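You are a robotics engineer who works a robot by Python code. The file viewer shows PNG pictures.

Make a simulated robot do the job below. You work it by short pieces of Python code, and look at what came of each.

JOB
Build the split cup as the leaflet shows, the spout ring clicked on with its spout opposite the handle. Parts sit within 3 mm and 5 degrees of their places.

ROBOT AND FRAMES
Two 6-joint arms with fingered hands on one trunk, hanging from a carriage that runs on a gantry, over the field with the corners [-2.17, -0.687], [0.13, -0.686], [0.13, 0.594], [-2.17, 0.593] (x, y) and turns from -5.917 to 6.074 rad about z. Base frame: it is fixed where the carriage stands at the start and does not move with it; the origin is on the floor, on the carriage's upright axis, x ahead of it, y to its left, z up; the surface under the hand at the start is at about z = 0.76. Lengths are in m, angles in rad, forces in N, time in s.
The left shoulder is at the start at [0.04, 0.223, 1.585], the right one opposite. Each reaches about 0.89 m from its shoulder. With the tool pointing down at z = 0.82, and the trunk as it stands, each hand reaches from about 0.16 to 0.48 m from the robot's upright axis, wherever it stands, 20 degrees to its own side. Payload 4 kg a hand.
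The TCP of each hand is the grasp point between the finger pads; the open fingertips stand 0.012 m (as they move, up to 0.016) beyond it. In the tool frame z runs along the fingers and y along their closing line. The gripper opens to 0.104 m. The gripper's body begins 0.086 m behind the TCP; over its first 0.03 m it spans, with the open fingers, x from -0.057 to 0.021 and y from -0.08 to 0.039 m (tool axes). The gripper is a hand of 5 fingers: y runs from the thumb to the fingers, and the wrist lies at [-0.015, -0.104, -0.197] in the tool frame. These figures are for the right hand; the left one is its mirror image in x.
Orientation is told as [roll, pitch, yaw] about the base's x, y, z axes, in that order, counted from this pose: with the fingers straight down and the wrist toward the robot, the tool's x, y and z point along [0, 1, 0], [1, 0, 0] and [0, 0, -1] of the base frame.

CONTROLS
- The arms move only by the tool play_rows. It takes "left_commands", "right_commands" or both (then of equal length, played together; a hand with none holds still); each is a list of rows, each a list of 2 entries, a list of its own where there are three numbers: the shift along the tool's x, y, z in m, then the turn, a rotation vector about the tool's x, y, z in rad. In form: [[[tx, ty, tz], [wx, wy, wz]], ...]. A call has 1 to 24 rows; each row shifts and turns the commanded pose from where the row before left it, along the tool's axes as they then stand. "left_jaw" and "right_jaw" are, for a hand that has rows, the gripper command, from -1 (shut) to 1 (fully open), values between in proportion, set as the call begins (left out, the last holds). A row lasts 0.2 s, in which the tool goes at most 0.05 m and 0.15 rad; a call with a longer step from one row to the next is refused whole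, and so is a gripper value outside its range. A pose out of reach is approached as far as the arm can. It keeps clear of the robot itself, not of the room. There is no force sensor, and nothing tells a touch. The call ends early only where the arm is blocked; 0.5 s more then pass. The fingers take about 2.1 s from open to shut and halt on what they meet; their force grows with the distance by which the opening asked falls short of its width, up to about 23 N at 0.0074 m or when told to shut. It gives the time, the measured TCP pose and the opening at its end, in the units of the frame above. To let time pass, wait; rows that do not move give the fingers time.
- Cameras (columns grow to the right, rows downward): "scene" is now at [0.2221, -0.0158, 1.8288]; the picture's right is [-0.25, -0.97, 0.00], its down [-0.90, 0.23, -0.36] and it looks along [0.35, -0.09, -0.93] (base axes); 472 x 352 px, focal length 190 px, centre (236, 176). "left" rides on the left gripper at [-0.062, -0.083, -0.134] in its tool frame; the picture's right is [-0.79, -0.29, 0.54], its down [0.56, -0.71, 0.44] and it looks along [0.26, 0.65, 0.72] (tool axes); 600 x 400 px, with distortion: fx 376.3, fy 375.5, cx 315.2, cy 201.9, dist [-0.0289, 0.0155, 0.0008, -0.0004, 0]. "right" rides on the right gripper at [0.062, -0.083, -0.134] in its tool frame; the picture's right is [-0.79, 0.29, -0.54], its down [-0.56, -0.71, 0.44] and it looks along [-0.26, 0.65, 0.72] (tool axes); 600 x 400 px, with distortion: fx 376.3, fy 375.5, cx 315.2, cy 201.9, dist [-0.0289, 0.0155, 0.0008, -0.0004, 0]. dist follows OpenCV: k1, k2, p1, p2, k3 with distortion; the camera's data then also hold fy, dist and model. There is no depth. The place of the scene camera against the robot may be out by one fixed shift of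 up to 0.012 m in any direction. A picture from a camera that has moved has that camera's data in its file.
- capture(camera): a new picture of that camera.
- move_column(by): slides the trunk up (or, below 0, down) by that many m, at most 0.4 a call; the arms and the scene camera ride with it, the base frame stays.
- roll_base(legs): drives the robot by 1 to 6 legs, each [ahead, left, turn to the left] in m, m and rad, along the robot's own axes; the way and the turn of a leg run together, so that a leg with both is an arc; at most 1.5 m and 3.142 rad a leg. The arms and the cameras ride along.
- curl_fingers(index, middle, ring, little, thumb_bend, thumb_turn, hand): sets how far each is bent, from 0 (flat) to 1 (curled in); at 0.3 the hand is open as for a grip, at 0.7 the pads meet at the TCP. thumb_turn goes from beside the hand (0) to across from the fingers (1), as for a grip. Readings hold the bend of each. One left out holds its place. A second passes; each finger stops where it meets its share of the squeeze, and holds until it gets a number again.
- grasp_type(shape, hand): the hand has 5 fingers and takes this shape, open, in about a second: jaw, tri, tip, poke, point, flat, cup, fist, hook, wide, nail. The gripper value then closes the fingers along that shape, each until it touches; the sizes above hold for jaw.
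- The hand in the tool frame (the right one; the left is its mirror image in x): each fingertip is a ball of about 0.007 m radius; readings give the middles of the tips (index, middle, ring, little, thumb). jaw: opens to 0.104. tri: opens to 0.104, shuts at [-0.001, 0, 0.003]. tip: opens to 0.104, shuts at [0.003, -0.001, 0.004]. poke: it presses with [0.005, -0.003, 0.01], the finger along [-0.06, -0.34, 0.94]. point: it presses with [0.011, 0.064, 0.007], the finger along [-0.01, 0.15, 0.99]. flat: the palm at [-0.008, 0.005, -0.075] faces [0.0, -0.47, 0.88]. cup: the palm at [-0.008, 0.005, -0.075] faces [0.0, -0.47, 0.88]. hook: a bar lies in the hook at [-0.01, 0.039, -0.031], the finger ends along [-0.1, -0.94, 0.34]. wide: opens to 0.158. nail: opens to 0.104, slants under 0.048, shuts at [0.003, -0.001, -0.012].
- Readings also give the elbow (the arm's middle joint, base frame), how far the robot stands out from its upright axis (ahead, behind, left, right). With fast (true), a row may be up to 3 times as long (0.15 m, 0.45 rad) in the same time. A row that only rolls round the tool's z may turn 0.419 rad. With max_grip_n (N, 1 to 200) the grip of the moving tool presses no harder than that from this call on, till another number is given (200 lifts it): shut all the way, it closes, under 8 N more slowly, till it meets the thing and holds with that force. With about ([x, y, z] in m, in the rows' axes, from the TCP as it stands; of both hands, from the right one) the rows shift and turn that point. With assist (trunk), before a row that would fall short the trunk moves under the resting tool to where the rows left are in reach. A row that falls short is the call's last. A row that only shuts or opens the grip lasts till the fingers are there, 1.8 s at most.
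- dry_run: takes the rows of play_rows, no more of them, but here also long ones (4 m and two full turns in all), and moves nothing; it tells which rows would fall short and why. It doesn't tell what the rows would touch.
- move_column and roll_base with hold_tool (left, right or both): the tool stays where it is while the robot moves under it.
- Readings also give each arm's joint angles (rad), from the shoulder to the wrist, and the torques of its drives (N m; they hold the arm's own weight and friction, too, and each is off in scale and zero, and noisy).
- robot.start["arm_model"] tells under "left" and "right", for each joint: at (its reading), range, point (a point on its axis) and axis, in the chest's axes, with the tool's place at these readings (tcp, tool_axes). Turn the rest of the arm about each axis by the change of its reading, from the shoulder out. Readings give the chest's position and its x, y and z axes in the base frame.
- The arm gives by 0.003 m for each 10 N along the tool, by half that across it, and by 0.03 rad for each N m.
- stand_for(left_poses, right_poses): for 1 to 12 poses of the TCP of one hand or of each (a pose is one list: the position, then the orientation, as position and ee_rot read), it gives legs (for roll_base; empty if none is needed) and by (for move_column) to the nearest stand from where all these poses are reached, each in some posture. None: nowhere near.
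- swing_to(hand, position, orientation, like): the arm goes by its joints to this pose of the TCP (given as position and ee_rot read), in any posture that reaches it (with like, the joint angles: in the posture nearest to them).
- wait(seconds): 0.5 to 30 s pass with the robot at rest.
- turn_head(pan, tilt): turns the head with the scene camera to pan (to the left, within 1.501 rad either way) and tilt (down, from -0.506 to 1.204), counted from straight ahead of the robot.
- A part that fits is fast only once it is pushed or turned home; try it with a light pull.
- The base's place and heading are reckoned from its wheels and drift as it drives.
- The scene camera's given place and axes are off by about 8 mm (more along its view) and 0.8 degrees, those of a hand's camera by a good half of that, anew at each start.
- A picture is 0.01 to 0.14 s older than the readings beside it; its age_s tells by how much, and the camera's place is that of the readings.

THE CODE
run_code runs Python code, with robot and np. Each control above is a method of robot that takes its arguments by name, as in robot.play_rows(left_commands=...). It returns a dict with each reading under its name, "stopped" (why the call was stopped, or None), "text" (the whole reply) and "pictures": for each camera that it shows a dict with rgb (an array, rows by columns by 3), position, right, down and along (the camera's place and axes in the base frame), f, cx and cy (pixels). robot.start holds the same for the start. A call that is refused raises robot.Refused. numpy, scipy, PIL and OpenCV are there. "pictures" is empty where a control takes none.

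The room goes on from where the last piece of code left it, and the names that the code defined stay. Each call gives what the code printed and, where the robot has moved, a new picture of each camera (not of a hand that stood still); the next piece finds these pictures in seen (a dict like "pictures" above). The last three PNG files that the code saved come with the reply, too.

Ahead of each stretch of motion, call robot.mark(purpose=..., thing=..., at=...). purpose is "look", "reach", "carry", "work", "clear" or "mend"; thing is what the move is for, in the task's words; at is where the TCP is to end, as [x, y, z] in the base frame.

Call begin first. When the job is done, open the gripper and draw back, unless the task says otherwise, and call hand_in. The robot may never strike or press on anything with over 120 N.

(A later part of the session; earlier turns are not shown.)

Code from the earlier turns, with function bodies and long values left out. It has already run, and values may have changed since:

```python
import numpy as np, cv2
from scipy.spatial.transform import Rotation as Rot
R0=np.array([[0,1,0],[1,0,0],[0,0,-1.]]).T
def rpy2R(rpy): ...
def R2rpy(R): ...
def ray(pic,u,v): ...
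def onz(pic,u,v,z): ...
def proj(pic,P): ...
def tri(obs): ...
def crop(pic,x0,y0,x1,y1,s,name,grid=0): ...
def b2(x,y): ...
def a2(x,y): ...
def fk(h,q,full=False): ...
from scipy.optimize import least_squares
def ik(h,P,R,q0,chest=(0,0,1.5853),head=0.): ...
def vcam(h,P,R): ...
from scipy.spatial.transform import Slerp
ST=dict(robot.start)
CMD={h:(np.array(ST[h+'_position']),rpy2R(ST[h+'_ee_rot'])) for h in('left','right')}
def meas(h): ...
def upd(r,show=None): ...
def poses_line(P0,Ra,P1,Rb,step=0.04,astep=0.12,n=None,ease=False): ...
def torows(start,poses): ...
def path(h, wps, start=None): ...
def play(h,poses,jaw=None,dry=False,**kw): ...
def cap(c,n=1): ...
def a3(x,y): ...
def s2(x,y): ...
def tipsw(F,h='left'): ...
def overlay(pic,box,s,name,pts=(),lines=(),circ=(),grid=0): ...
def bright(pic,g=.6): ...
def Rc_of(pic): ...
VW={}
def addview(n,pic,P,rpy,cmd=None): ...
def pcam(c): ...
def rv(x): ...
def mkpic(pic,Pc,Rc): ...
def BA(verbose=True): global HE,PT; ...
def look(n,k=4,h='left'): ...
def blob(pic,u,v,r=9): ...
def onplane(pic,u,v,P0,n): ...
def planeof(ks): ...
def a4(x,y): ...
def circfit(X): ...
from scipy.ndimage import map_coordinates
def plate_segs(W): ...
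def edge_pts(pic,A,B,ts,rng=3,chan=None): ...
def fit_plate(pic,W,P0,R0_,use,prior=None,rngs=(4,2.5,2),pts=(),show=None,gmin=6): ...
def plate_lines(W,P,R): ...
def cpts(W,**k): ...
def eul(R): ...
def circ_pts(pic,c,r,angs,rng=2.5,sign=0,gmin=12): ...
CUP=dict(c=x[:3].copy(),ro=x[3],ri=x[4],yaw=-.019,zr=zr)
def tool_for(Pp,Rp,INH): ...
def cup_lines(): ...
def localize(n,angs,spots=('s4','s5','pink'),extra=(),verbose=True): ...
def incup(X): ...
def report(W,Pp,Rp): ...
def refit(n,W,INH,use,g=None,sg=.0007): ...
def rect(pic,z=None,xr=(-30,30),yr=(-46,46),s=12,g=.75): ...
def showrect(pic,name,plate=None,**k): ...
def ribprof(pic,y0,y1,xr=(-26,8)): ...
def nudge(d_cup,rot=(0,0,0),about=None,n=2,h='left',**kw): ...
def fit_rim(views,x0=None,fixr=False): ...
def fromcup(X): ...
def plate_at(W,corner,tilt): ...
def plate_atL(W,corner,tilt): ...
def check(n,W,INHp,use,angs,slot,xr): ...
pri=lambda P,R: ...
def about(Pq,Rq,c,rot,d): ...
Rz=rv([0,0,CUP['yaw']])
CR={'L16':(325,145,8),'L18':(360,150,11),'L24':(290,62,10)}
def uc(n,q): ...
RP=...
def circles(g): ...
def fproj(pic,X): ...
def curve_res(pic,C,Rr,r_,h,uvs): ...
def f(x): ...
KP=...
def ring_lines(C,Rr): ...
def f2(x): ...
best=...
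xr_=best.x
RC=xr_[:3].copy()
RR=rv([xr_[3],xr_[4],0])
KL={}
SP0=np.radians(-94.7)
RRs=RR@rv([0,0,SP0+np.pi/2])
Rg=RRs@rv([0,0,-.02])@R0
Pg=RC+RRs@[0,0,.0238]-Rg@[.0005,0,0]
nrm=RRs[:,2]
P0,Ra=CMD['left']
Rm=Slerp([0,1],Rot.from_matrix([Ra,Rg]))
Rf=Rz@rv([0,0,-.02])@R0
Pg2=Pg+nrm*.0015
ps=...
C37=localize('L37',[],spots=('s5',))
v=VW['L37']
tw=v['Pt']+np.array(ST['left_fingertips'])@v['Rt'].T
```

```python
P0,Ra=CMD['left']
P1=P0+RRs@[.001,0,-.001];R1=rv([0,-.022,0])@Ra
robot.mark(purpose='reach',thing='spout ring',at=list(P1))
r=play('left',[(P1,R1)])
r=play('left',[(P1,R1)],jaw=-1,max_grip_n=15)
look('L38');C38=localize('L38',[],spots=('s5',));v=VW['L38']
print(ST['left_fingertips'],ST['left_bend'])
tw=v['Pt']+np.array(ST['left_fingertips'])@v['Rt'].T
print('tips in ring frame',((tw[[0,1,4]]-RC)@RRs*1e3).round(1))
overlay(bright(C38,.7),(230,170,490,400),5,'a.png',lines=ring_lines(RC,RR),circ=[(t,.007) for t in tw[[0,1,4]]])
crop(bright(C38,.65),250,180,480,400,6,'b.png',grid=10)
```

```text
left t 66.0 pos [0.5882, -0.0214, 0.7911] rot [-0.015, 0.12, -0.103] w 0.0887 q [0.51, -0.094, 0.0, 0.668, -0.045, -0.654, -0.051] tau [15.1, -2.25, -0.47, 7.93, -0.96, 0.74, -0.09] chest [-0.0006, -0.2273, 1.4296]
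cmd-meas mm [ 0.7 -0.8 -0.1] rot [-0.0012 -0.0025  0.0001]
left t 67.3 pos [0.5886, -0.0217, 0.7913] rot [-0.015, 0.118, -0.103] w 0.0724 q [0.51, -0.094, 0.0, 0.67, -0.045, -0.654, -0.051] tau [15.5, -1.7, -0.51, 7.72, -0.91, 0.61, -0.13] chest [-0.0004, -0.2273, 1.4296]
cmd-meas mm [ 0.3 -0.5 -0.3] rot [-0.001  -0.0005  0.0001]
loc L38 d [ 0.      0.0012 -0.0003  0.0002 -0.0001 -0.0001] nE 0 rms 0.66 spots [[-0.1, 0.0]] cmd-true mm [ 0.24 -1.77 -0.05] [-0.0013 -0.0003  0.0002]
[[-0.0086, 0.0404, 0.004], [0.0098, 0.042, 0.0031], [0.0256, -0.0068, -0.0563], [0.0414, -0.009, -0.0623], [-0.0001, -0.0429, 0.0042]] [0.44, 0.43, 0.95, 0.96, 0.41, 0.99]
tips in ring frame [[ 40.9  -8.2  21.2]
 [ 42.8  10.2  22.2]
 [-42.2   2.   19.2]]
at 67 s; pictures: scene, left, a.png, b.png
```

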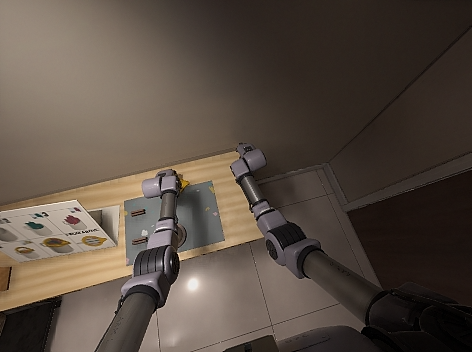

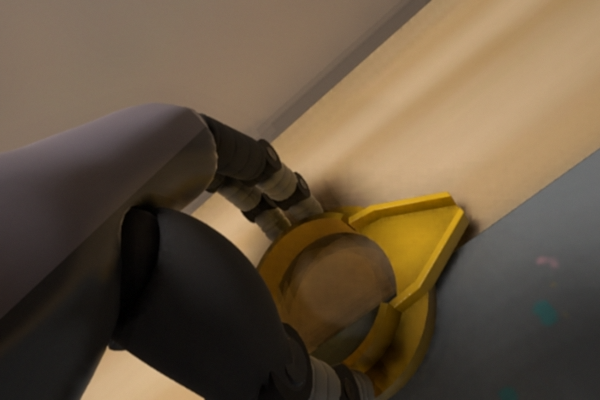

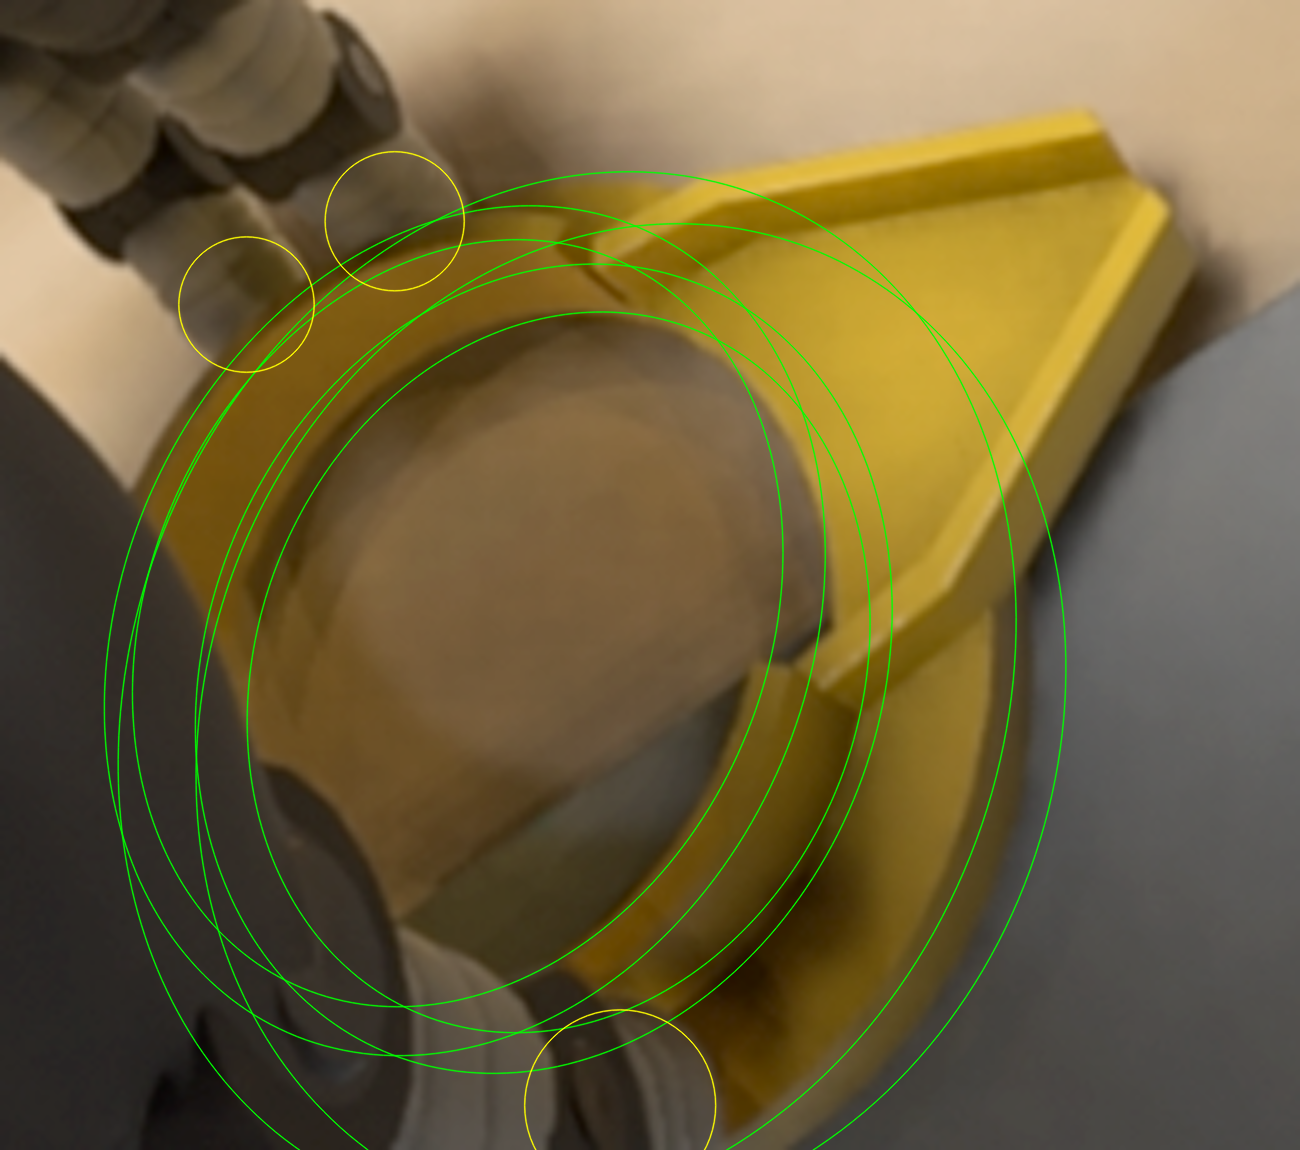

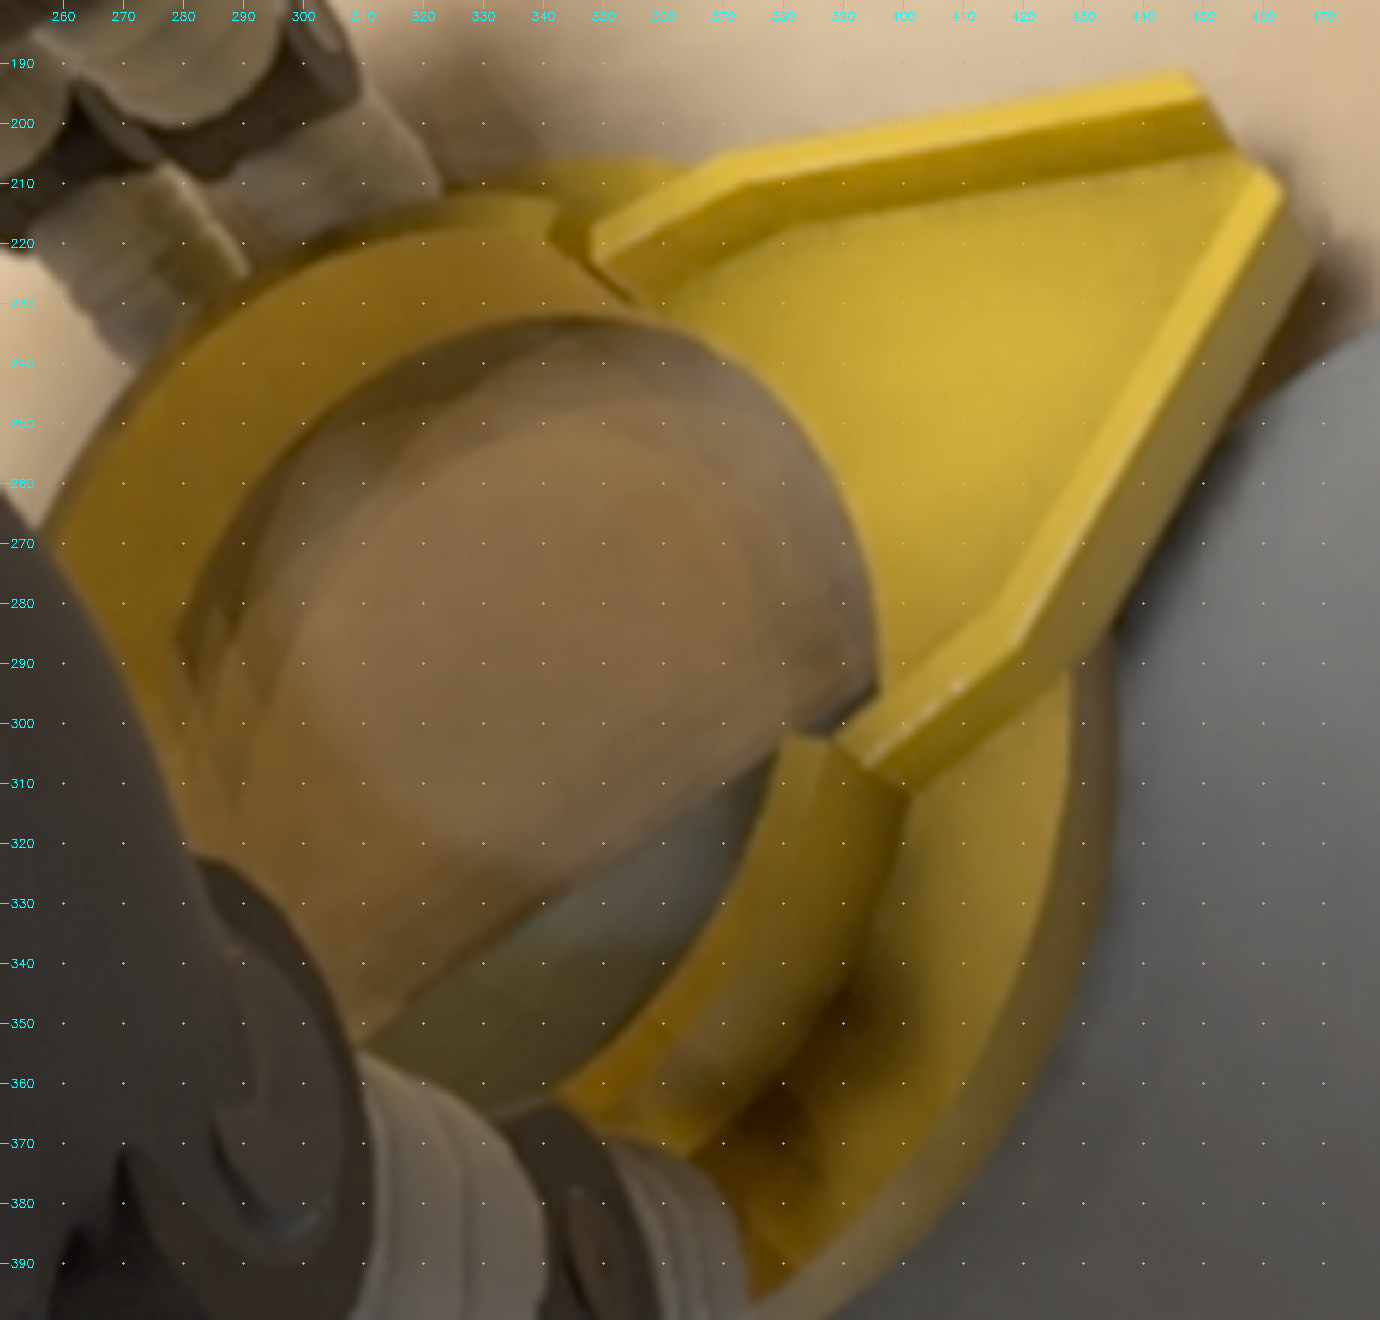

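```python
CR['L38']=(250,180,6)
RP38={1:[(520,228),(430,232),(330,265),(220,335),(130,430),(70,525),(778,770),(745,870),(680,965),(610,1040)],2:[(540,197),(440,198),(330,232),(220,300),(120,400),(827,770)],
3:[(905,830),(865,965),(790,1070),(720,1140)],4:[(1070,720),(1045,880),(980,1040),(890,1170),(790,1275),(620,158),(530,165)],5:[(1118,720),(1100,920),(1030,1090),(930,1220)],6:[(570,316),(460,335),(350,390),(260,475),(190,600)],7:[(700,338),(790,410),(850,510),(880,640)]}
def circles(g): 
    ri,ro,rf,hc,hf,hu=g;return {1:(ri,hc),2:(ro,hc),3:(ro,hf),4:(rf,hf),5:(rf,0),6:(ri,hu),7:(ri,hf)}
def f(x):
    cs=circles(x[5:11]);r=[]
    for n in RP:
        for k,pts in RP[n].items(): r+=curve_res(VW[n]['cal'],x[:3],rv([x[3],x[4],0]),*cs[k],[np.array(uc(n,q)) for q in pts])
    for k,pts in RP38.items(): r+=curve_res(C38,x[11:14],rv([x[14],x[15],0]),*cs[k],[np.array(uc('L38',q)) for q in pts])
    return np.array(r)/.4
s=least_squares(f,np.r_[xr_,xr_[:5]],x_scale=[1e-3]*3+[2e-2]*2+[1e-3]*9+[2e-2]*2,max_nfev=100);x=s.x
print(x,np.std(s.fun)*.4,np.sqrt(np.diag(np.linalg.inv(s.jac.T@s.jac))))
RG=x[5:11].copy();C_=x[11:14];R_=rv([x[14],x[15],0])
def inring(pic,uv,C,Rr,h): return Rr.T@(onplane(pic,*uv,C+Rr@[0,0,h],Rr[:,2])-C)
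SPT=dict(no=(1285,192),ni=(1255,165),fi=(1200,100),fo=(1187,70),nb=(1022,645),fb=(725,152))
for h in(.018,.019,.020,.021):
    L={k:inring(C38,uc('L38',q),C_,R_,h) for k,q in SPT.items()}
    tip=(L['no']+L['ni']+L['fi']+L['fo'])/4;b=(L['nb']+L['fb'])/2;d=L['fb']-L['nb']
    print(h,tip,np.degrees([np.arctan2(tip[1],tip[0]),np.arctan2(b[1],b[0]),np.arctan2(d[1],d[0])-np.pi/2]).round(2))
a=inring(C38,uc('L38',(547,232)),C_,R_,RG[3]);b=inring(C38,uc('L38',(782,735)),C_,R_,RG[3]);print(a,b,np.degrees(np.arctan2(*(a+b)[1::-1])))
a=inring(C38,uc('L38',(1237,150)),C_,R_,RG[4]);print('floor tip far',a)
overlay(bright(C38,.7),(230,170,490,400),5,'a.png',lines=ring_lines(C_,R_))
```

```text
[ 0.5843 -0.0217  0.7668 -0.001   0.1511  0.0334  0.0368  0.0464  0.0258  0.0121  0.0088  0.5862 -0.0194  0.7657  0.0102  0.1163] 0.5244790171088655 [0.0002 0.0001 0.0003 0.0026 0.0032 0.0001 0.0001 0.0001 0.0002 0.0002 0.0002 0.0002 0.0002 0.0004 0.0048 0.0041]
0.018 [-0.0037 -0.07    0.018 ] [-93.03 -91.99 -93.7 ]
0.019 [-0.0043 -0.0699  0.019 ] [-93.51 -92.84 -93.7 ]
0.02 [-0.0049 -0.0698  0.02  ] [-93.99 -93.69 -93.7 ]
0.021 [-0.0054 -0.0697  0.021 ] [-94.47 -94.52 -93.7 ]
[ 0.0203 -0.0274  0.0258] [-0.0233 -0.0232  0.0258] -93.40538861633362
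floor tip far [-0.0018 -0.07    0.0121]
at 67 s; pictures: a.png
```

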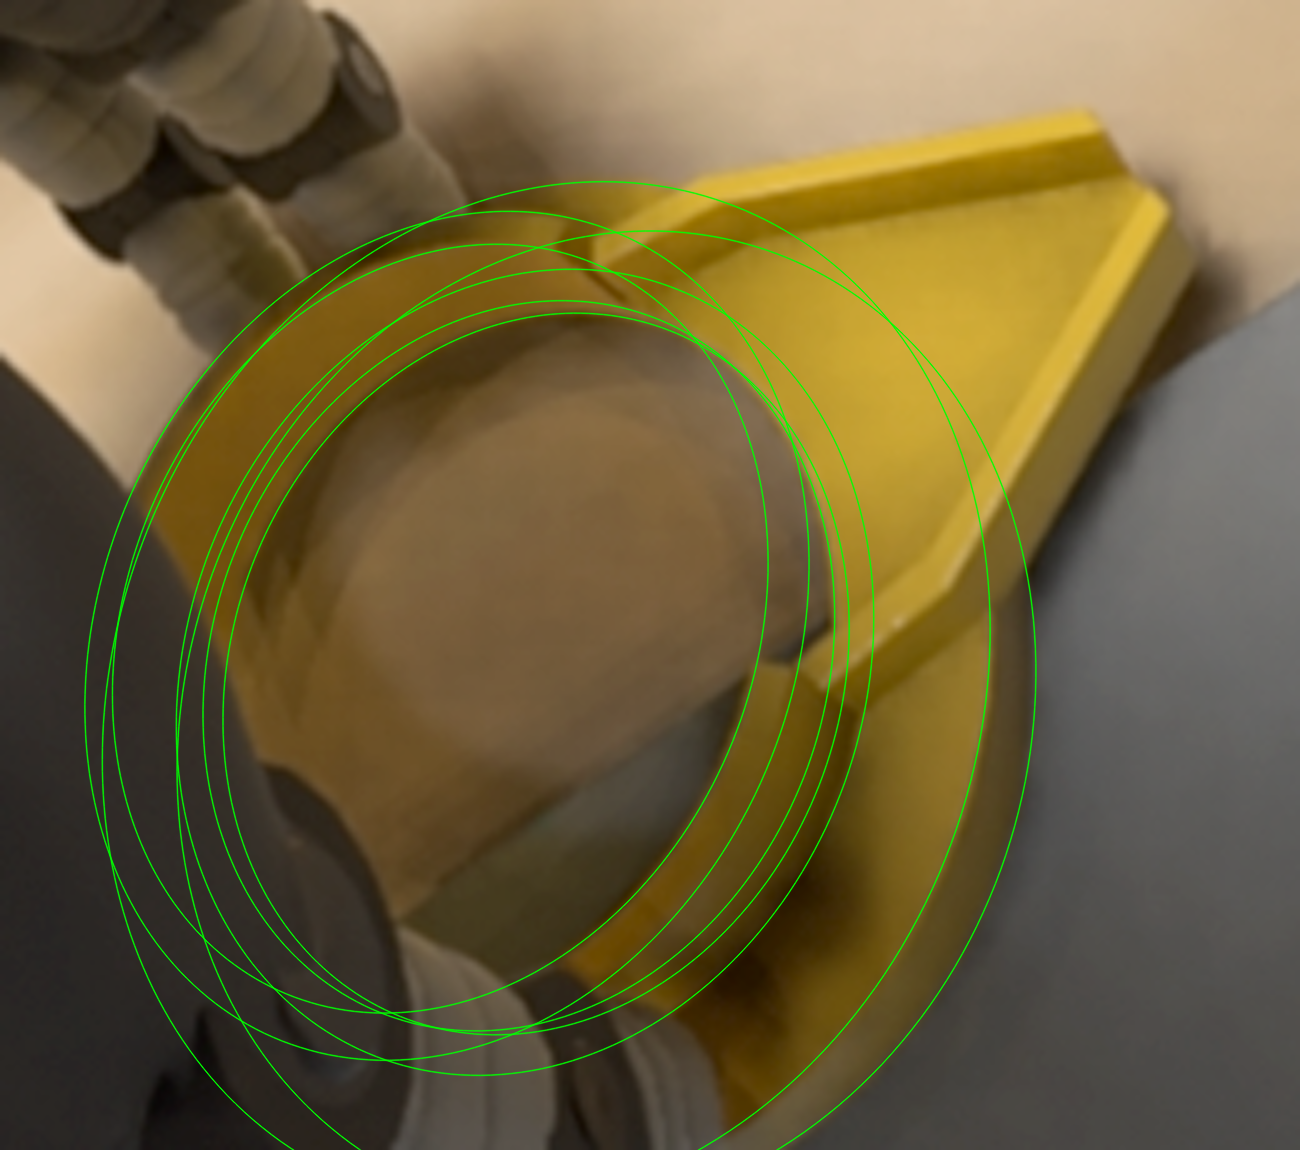

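```python
Rr38=R_@rv([0,0,np.radians(-3.7)])
v=VW['L38'];RH=(v['Rt'].T@(C_-v['Pt']),v['Rt'].T@Rr38);print(RH[0],eul(R0@RH[1]))
SPL={k:rv([0,0,np.radians(3.7)])@inring(C38,uc('L38',q),C_,R_,.020) for k,q in SPT.items()};print(SPL)
P,R=tool_for([CUP['c'][0],CUP['c'][1],.886],Rz,RH);print(P,R2rpy(R))
P0,Ra=CMD['left'];Rm=Slerp([0,1],Rot.from_matrix([Ra,R]))
ps=path('left',[(P0+nrm*.016,Ra,.008),(P0+[0,0,.045],Ra,.03),([.56,-.012,.885],Rm(.4).as_matrix(),.03),([.50,.002,.922],Rm(.9).as_matrix(),.036),(P+[.02,0,.012],R,.036),(P+[.003,0,.007],R,.02),(P,R,.008)])
r=play('left',ps,dry=True)
assert 'every row' in r['text']
robot.mark(purpose='carry',thing='spout ring',at=list(P))
r=play('left',ps)
look('L39');C39=localize('L39',[]);v=VW['L39']
print(ST['left_fingertips'])
overlay(bright(C39,.7),(230,170,490,400),5,'a.png',lines=ring_lines(v['Pt']+v['Rt']@RH[0],v['Rt']@RH[1])[:6]+cup_lines(),pts=[v['Pt']+v['Rt']@(RH[0]+RH[1]@q) for q in SPL.values()])
crop(bright(C39,.7),250,180,480,400,6,'b.png',grid=10)
```

```text
[0.0012 0.0005 0.0254] [ 0.0129 -0.0016  0.0384]
{'no': array([-0.0064, -0.0701,  0.02  ]), 'ni': array([-0.0035, -0.0697,  0.02  ]), 'fi': array([ 0.003 , -0.0696,  0.02  ]), 'fo': array([ 0.0055, -0.0702,  0.02  ]), 'nb': array([-0.0228, -0.0399,  0.02  ]), 'fb': array([ 0.0228, -0.0399,  0.02  ])}
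[0.3495 0.0195 0.9115] [-0.0129  0.0011 -0.0644]
every row is in reach
left fingertips at the last pose, as now bent (base frame): [[0.388, 0.008, 0.907], [0.392, 0.027, 0.908], [0.344, 0.047, 0.967], [0.343, 0.063, 0.972], [0.306, 0.023, 0.907]]
left t 70.5 pos [0.3477, 0.02, 0.9093] rot [-0.011, 0.003, -0.068] w 0.066 q [-0.386, -0.066, 0.0, 2.094, 0.023, -1.07, -0.119] tau [2.34, -0.87, -0.56, 8.75, -0.93, 0.7, -0.12] chest [-0.0005, -0.2273, 1.4296]
cmd-meas mm [ 1.8 -0.5  2.2] rot [-0.0021 -0.0017  0.0036]
loc L39 d [ 0.0012  0.0003  0.0011 -0.0001 -0.0005  0.0002] nE 0 rms 0.61 spots [[-0.1, -0.0], [-0.0, -0.0], [0.0, 0.0]] cmd-true mm [ 0.6  -0.77  1.1 ] [-0.002  -0.0013  0.0034]
[[-0.0092, 0.0387, 0.005], [0.0101, 0.0407, 0.0034], [0.0268, -0.0049, -0.0642], [0.0432, -0.0081, -0.0709], [-0.0003, -0.0414, 0.0026]]
at 70 s; pictures: scene, left, a.png, b.png
```

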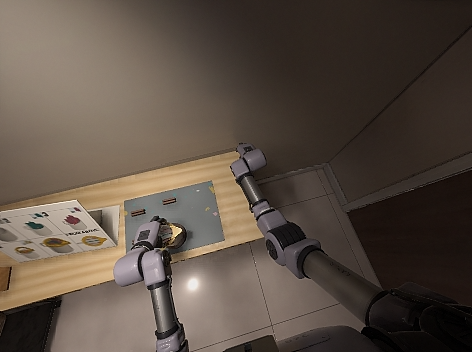

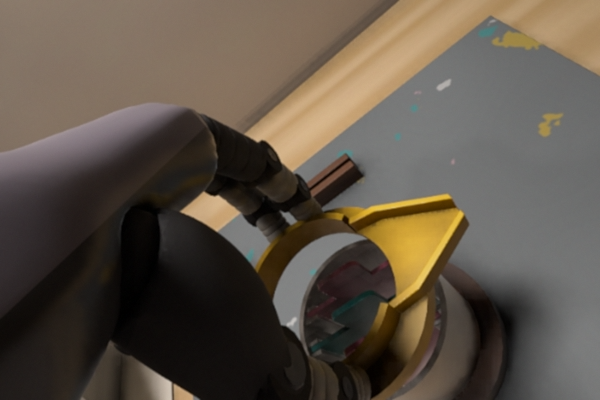

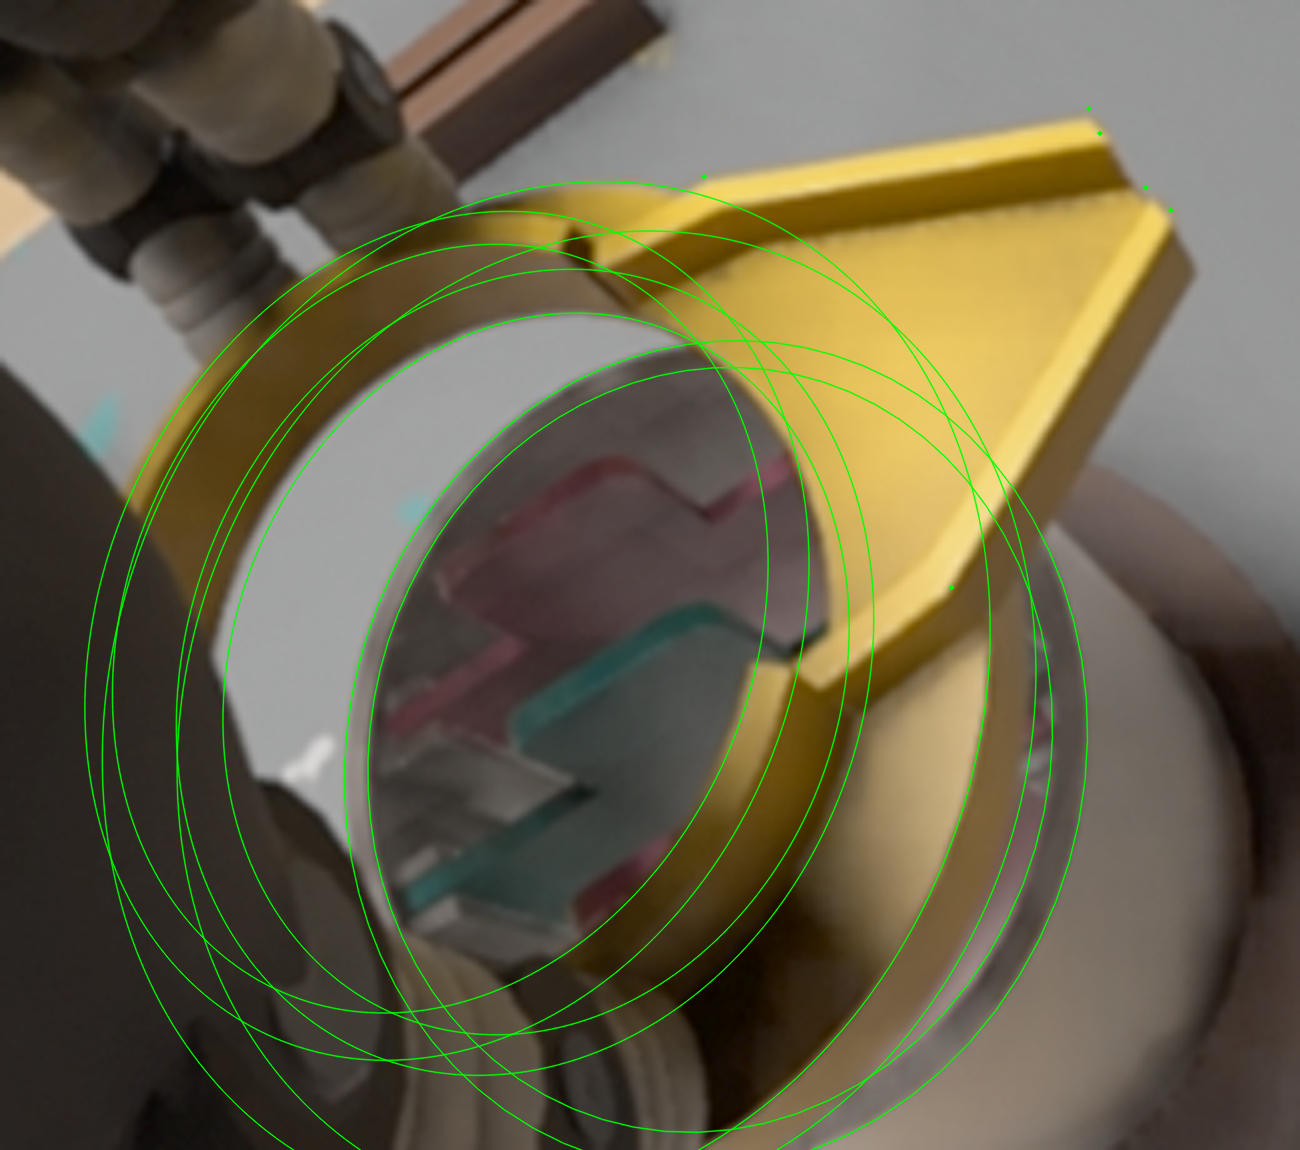

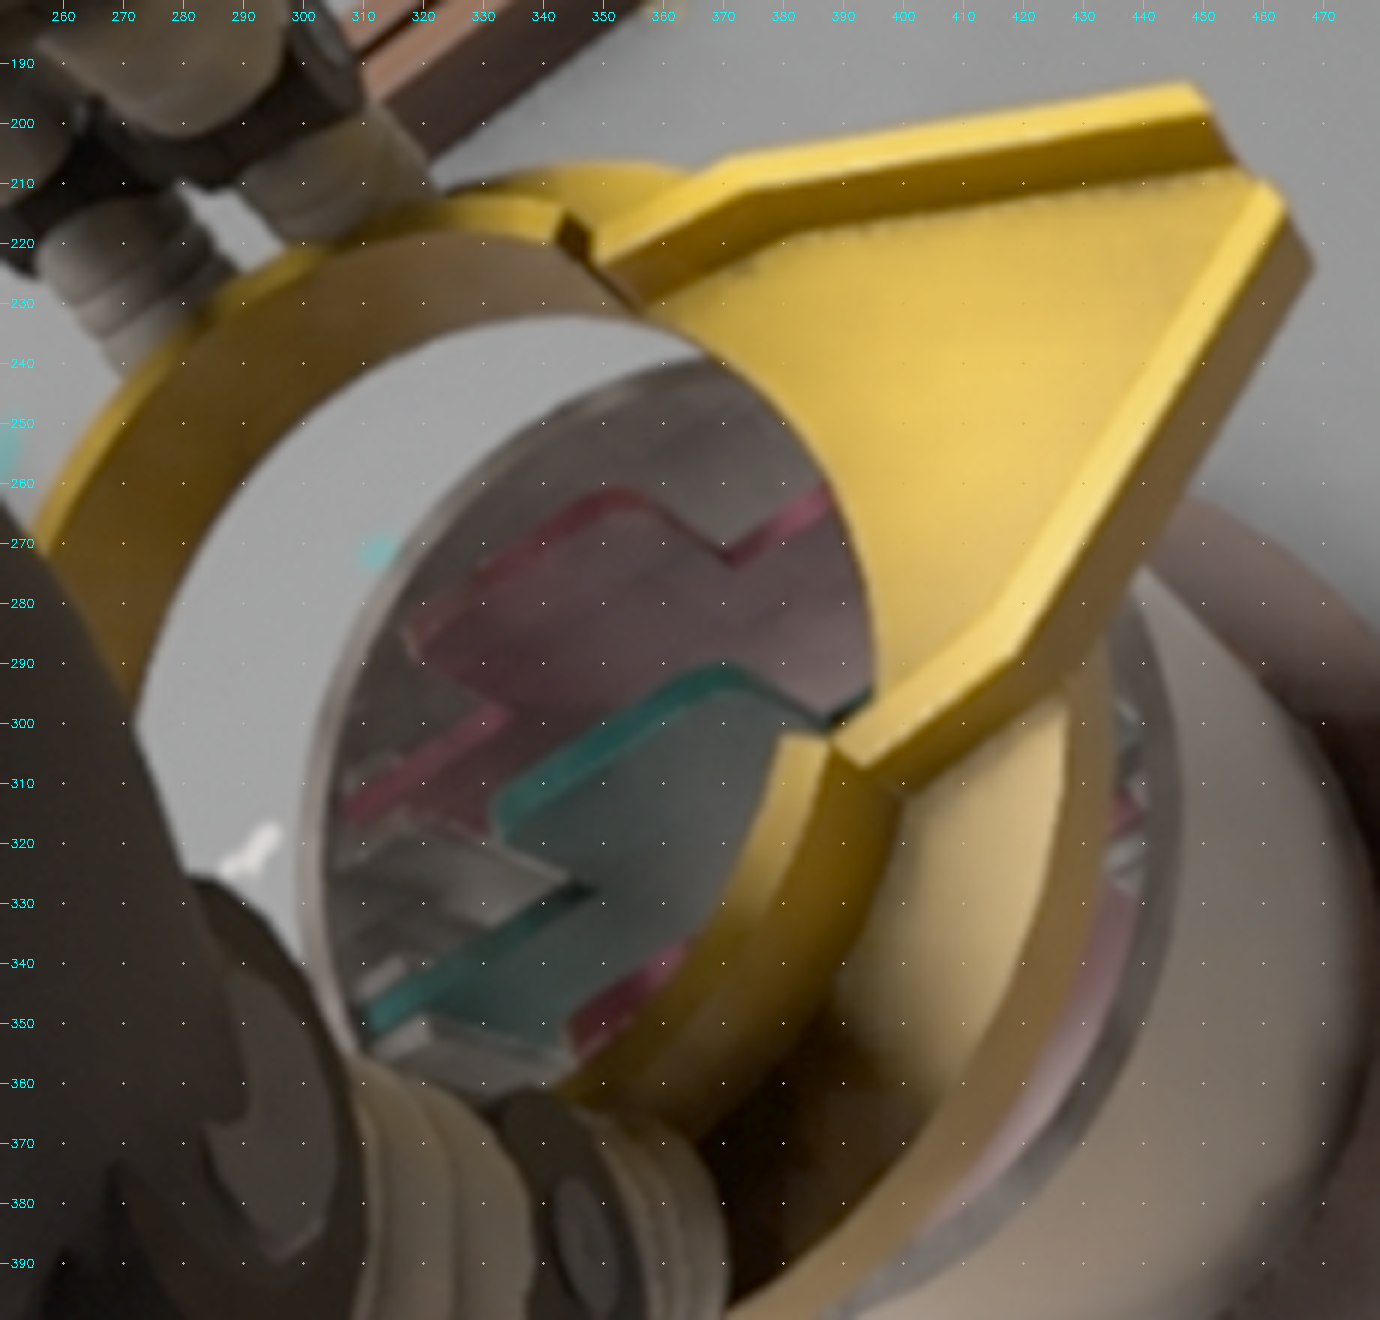

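```python
CR['L39']=(250,180,6)
RP39={1:[(520,236),(430,232),(330,265),(220,335),(130,430),(60,530),(778,770),(745,870),(680,965)],2:[(540,203),(440,198),(250,280),(120,390),(40,510),(827,770),(800,860)],
3:[(895,830),(860,950)],4:[(1065,720),(1040,880),(975,1045),(880,1175),(780,1275),(620,162),(530,170)],5:[(1115,720),(1097,910),(1020,1100),(920,1225)],6:[(570,315),(460,332),(350,385),(250,475),(180,590),(140,705)],7:[(700,347),(790,415),(845,510),(875,640)]}
SP39=dict(no=(1287,203),ni=(1258,177),fi=(1207,108),fo=(1190,80),nb=(1018,652),fb=(728,158))
for k in('no','ni','fi','fo'): SPL[k][0]+=.00035
def snap(pic,C,Rr,r_,h,a,rng):
    im=pic['rgb'].astype(float)
    X=lambda a:C+Rr@[r_*np.cos(a),r_*np.sin(a),h]
    u=fproj(pic,X(a))[0];d=fproj(pic,X(a+.01))[0]-u;d/=np.linalg.norm(d);n=np.array([-d[1],d[0]])
    s=np.arange(-rng-1,rng+1.01,.25);q=u+s[:,None]*n
    if q[:,1].max()>397.5: return None
    pr=sum(np.stack([map_coordinates(im[...,c],[q[:,1]+o*d[1],q[:,0]+o*d[0]],order=1) for c in range(3)],1) for o in(-1,0,1))/3
    g=np.linalg.norm(pr[4:]-pr[:-4],axis=1);ss=s[2:-2];i=g.argmax()
    if i<2 or i>len(g)-3 or g[i]<7: return None
    lo,hi=max(i-5,0),min(i+6,len(g));w=np.clip(g[lo:hi]-.6*g[i],0,None)
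    return u+n*(w@ss[lo:hi])/w.sum(),n
v=VW['L39'];C0=v['Pt']+v['Rt']@RH[0];Rr0=v['Rt']@RH[1];cs=circles(RG)
def f(x):
    C=C0+x[:3];Rr=rv(x[3:])@Rr0;r=[]
    for k,pts in RP39.items(): r+=curve_res(C39,C,Rr,*cs[k],[np.array(uc('L39',q)) for q in pts])
    for k,q in SP39.items(): r+=list(fproj(C39,C+Rr@SPL[k])[0]-uc('L39',q))
    return np.array(r)/.4
s=least_squares(f,np.zeros(6),x_scale=[1e-3]*3+[2e-2]*3);print(s.x,np.std(s.fun)*.4)
C1=C0+s.x[:3];Rr1=rv(s.x[3:])@Rr0
ARC=[]
for k,pts in RP39.items():
    an=[np.arctan2(*inring(C39,uc('L39',q),C1,Rr1,cs[k][1])[1::-1]) for q in pts]
    for a,b in zip(an[:-1],an[1:]):
        d=(b-a+np.pi)%(2*np.pi)-np.pi
        if abs(d)<.6: ARC+=[(k,a+d*t) for t in(.17,.5,.83)]
SEG=[('fo','fb'),('no','nb')]
def fit_ring(n,C,Rr,rngs=(2.5,1.5,1.5),freeg=False,skip=()):
    pic=VW[n]['cal'];g=RG.copy()
    for rng in rngs:
        cs=circles(g);E=[];Ls=[]
        for k,a in ARC:
            if k in skip: continue
            o=snap(pic,C,Rr,*cs[k],a,rng)
            if o: E.append((k,a,*o))
        for a,b in SEG:
            for t,uv,nn,gg in edge_pts(pic,C+Rr@SPL[a],C+Rr@SPL[b],np.linspace(.1,.9,8),rng): Ls.append((SPL[a]+(SPL[b]-SPL[a])*t,uv,nn))
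        def f(x):
            C_=C+x[:3];R_=rv(x[3:6])@Rr;gg=g+(x[6:] if freeg else 0);cs=circles(gg)
            X=np.array([[cs[k][0]*np.cos(a),cs[k][0]*np.sin(a),cs[k][1]] for k,a,_,_ in E]+[l[0] for l in Ls])
            r=((fproj(pic,C_+X@R_.T)-([e[2] for e in E]+[l[1] for l in Ls]))*([e[3] for e in E]+[l[2] for l in Ls])).sum(1)/.35
            return np.r_[r,(gg-RG)/.0002] if freeg else r
        s=least_squares(f,np.zeros(12 if freeg else 6),x_scale=([1e-3]*3+[2e-2]*3+[1e-3]*6)[:12 if freeg else 6],loss='soft_l1')
        C=C+s.x[:3];Rr=rv(s.x[3:6])@Rr
        if freeg: g=g+s.x[6:]
    print('ring',n,len(E),len(Ls),'rms',round(np.std(s.fun)*.35,2),'in cup mm',((C-CUP['c'])@Rz*1e3).round(2),'eul',eul(Rz.T@Rr),g if freeg else '')
    return C,Rr
fit_rim([(C39,np.r_[0:105:4,200:270:4])],fixr=True)
C39=localize('L39',np.r_[0:105:4,200:270:4]);v=VW['L39']
C1,Rr1=fit_ring('L39',C1,Rr1);fit_ring('L39',C1,Rr1,freeg=True)
RH=(v['Rt'].T@(C1-v['Pt']),v['Rt'].T@Rr1);print(RH[0],eul(R0@RH[1]))
tw=v['Pt']+np.array(ST['left_fingertips'])@v['Rt'].T;q=(tw[[0,1,4]]-C1)@Rr1*1e3;print(q.round(1),np.linalg.norm(q[:,:2],axis=1))
overlay(bright(C39,.7),(230,170,490,400),5,'a.png',lines=ring_lines(C1,Rr1)[:6]+cup_lines(),pts=[C1+Rr1@q for q in SPL.values()])
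```

```text
[ 0.0003  0.0008  0.0001  0.0249  0.0001 -0.0071] 0.5532814365628984
rim [0.3542 0.0235 0.8522 0.0431 0.0398] 37 0.659755031455341
loc L39 d [ 0.001   0.0003  0.0012 -0.0002 -0.0008  0.0004] nE 26 rms 0.75 spots [[-0.1, -0.0], [-0.0, -0.1], [-0.0, -0.1]] cmd-true mm [ 0.85 -0.81  0.97] [-0.0019 -0.001   0.0032]
ring L39 84 16 rms 0.4 in cup mm [-1.22  1.52 27.26] eul [ 0.0241  0.0071 -0.0132] 
ring L39 85 16 rms 0.26 in cup mm [-0.82  1.67 26.71] eul [ 0.0241  0.0063 -0.0148] [0.0335 0.0366 0.0466 0.0258 0.0117 0.009 ]
[0.0019 0.0001 0.0243] [0.0352 0.0046 0.0285]
[[ 38.2 -11.5  19.9]
 [ 40.7   7.8  20.9]
 [-41.7  -0.2  21.6]] [39.8577 41.4454 41.6595]
at 70 s; pictures: a.png
```

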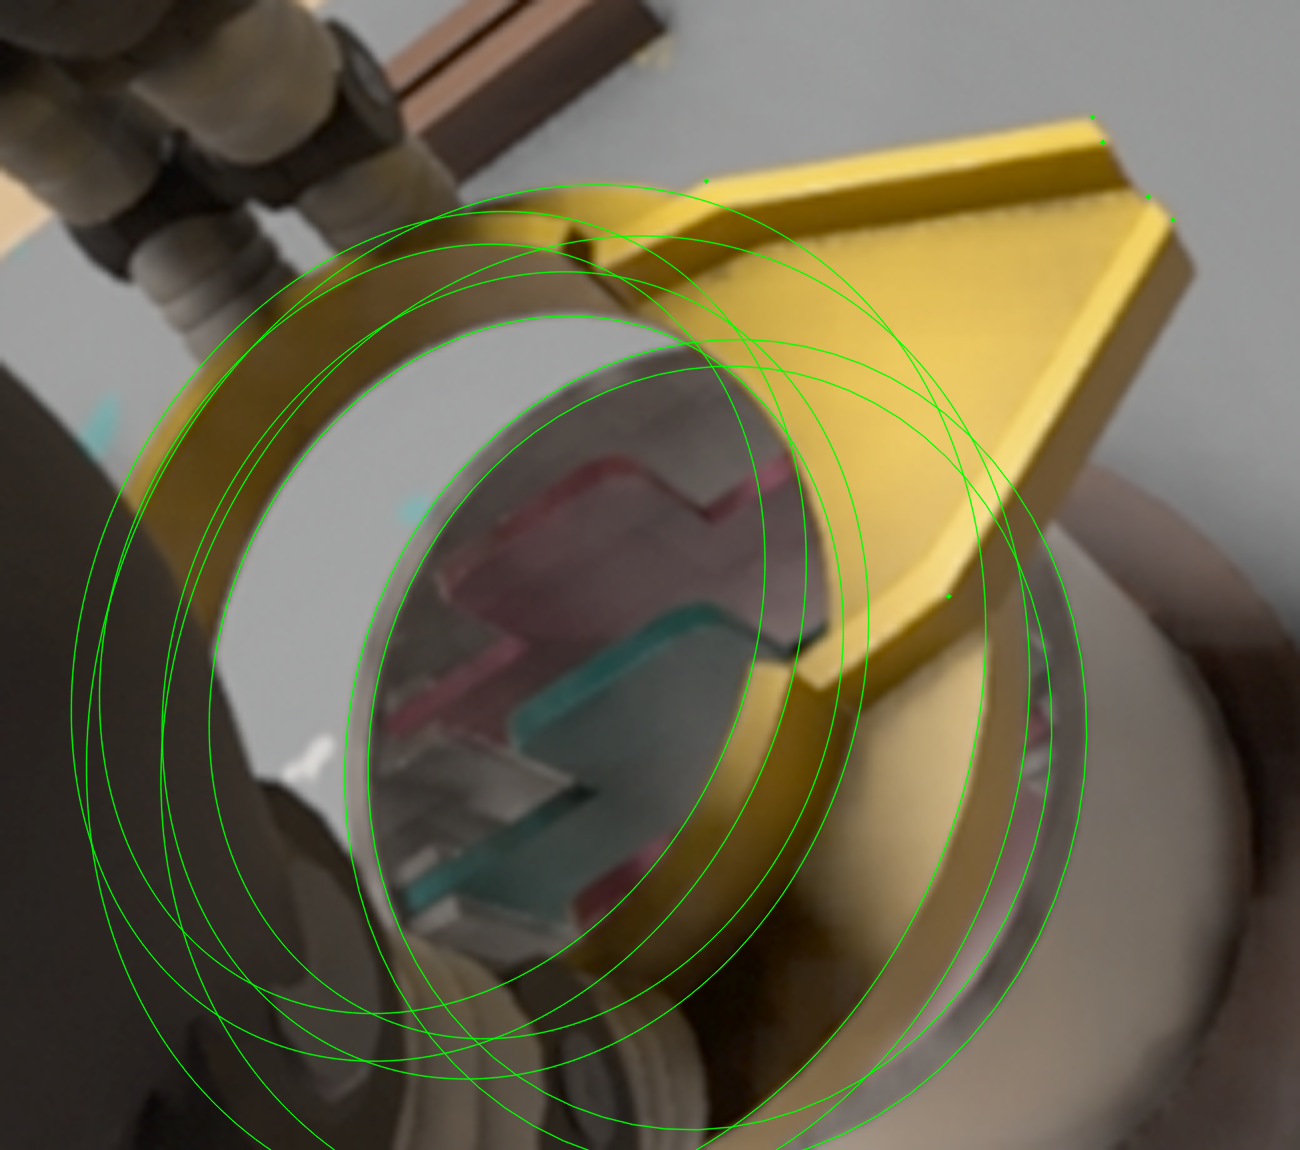

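```python
RG=np.array([.0335,.0366,.0466,.0258,.0117,.009])
C39=localize('L39',[]);v=VW['L39']
x=np.r_[CUP['c'],CUP['ro'],CUP['ri']]
for it in range(3):
    E=[(3,a,uv,n) for a,uv,n in circ_pts(C39,x[:3],x[3],np.radians(np.r_[0:100:4,195:262:4]),sign=0,rng=2,gmin=8)]+[(4,a,uv,n) for a,uv,n in circ_pts(C39,x[:3],x[4],np.radians(np.r_[50:100:4]),sign=0,rng=2,gmin=8)]
    s=least_squares(lambda y:[(proj(C39,y[:3]+y[j]*np.array([np.cos(a),np.sin(a),0]))[0]-uv)@n/.3 for j,a,uv,n in E]+[(y[2]-.8589)/.0002,(y[3]-.0429)/.0003,(y[4]-.04)/.0003],x,x_scale=1e-3,loss='soft_l1');x=s.x
print(x,len(E),np.std(s.fun)*.3,CUP['c'])
CUP['c'][:2]=(x[:2]*2+CUP['c'][:2])/3
C1,Rr1=fit_ring('L39',C1,Rr1);RH=(v['Rt'].T@(C1-v['Pt']),v['Rt'].T@Rr1)
P,R=tool_for(CUP['c']+[0,0,.003],Rz,RH);P=P+[.0007,-.0008,.0006];R=rv([0,0,.002])@R
print(P-CMD['left'][0],R2rpy(R))
P0,Ra=CMD['left']
robot.mark(purpose='carry',thing='spout ring',at=list(P))
r=play('left',poses_line(P0,Ra,P+[0,0,.012],R,n=2)+poses_line(P+[0,0,.012],R,P,R,n=3))
look('L40');C40=localize('L40',[]);v=VW['L40']
C2,Rr2=fit_ring('L40',v['Pt']+v['Rt']@RH[0],v['Rt']@RH[1])
overlay(bright(C40,.7),(230,170,490,400),5,'a.png',lines=ring_lines(C2,Rr2)[4:6]+cup_lines(),pts=[C2+Rr2@q for q in SPL.values()])
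crop(bright(C40,.65),250,180,480,400,6,'b.png')
```

```text
loc L39 d [ 0.0012  0.0003  0.0011 -0.0001 -0.0005  0.0002] nE 0 rms 0.61 spots [[-0.1, -0.0], [-0.0, -0.0], [0.0, 0.0]] cmd-true mm [ 0.6  -0.77  1.1 ] [-0.002  -0.0013  0.0034]
[0.3501 0.0202 0.8589 0.0429 0.0399] 49 0.40586575354935595 [0.35   0.0204 0.8589]
ring L39 84 16 rms 0.25 in cup mm [-0.63  1.74 26.55] eul [ 0.0231  0.0074 -0.0153] 
[ 0.0005 -0.0012 -0.024 ] [-0.0339 -0.0055 -0.0504]
left t 71.9 pos [0.3499, 0.0181, 0.8855] rot [-0.036, -0.006, -0.045] w 0.066 q [-0.391, -0.058, 0.0, 2.019, 0.038, -0.979, -0.093] tau [1.46, -0.3, -0.46, 8.54, -0.83, 0.88, -0.1] chest [-0.0004, -0.2273, 1.4296]
cmd-meas mm [0.2 0.2 1.9] rot [ 0.0021  0.0004 -0.0053]
loc L40 d [-0.0002  0.0002  0.0009 -0.0002 -0.0003 -0.0005] nE 0 rms 0.56 spots [[-0.0, -0.1], [0.1, -0.2], [-0.0, 0.2]] cmd-true mm [0.34 0.   1.03] [ 0.0023  0.0007 -0.0049]
ring L40 81 16 rms 0.27 in cup mm [ 0.54 -0.72  2.42] eul [-0.0003 -0.0041  0.0081]
at 72 s; pictures: scene, left, a.png, b.png
```

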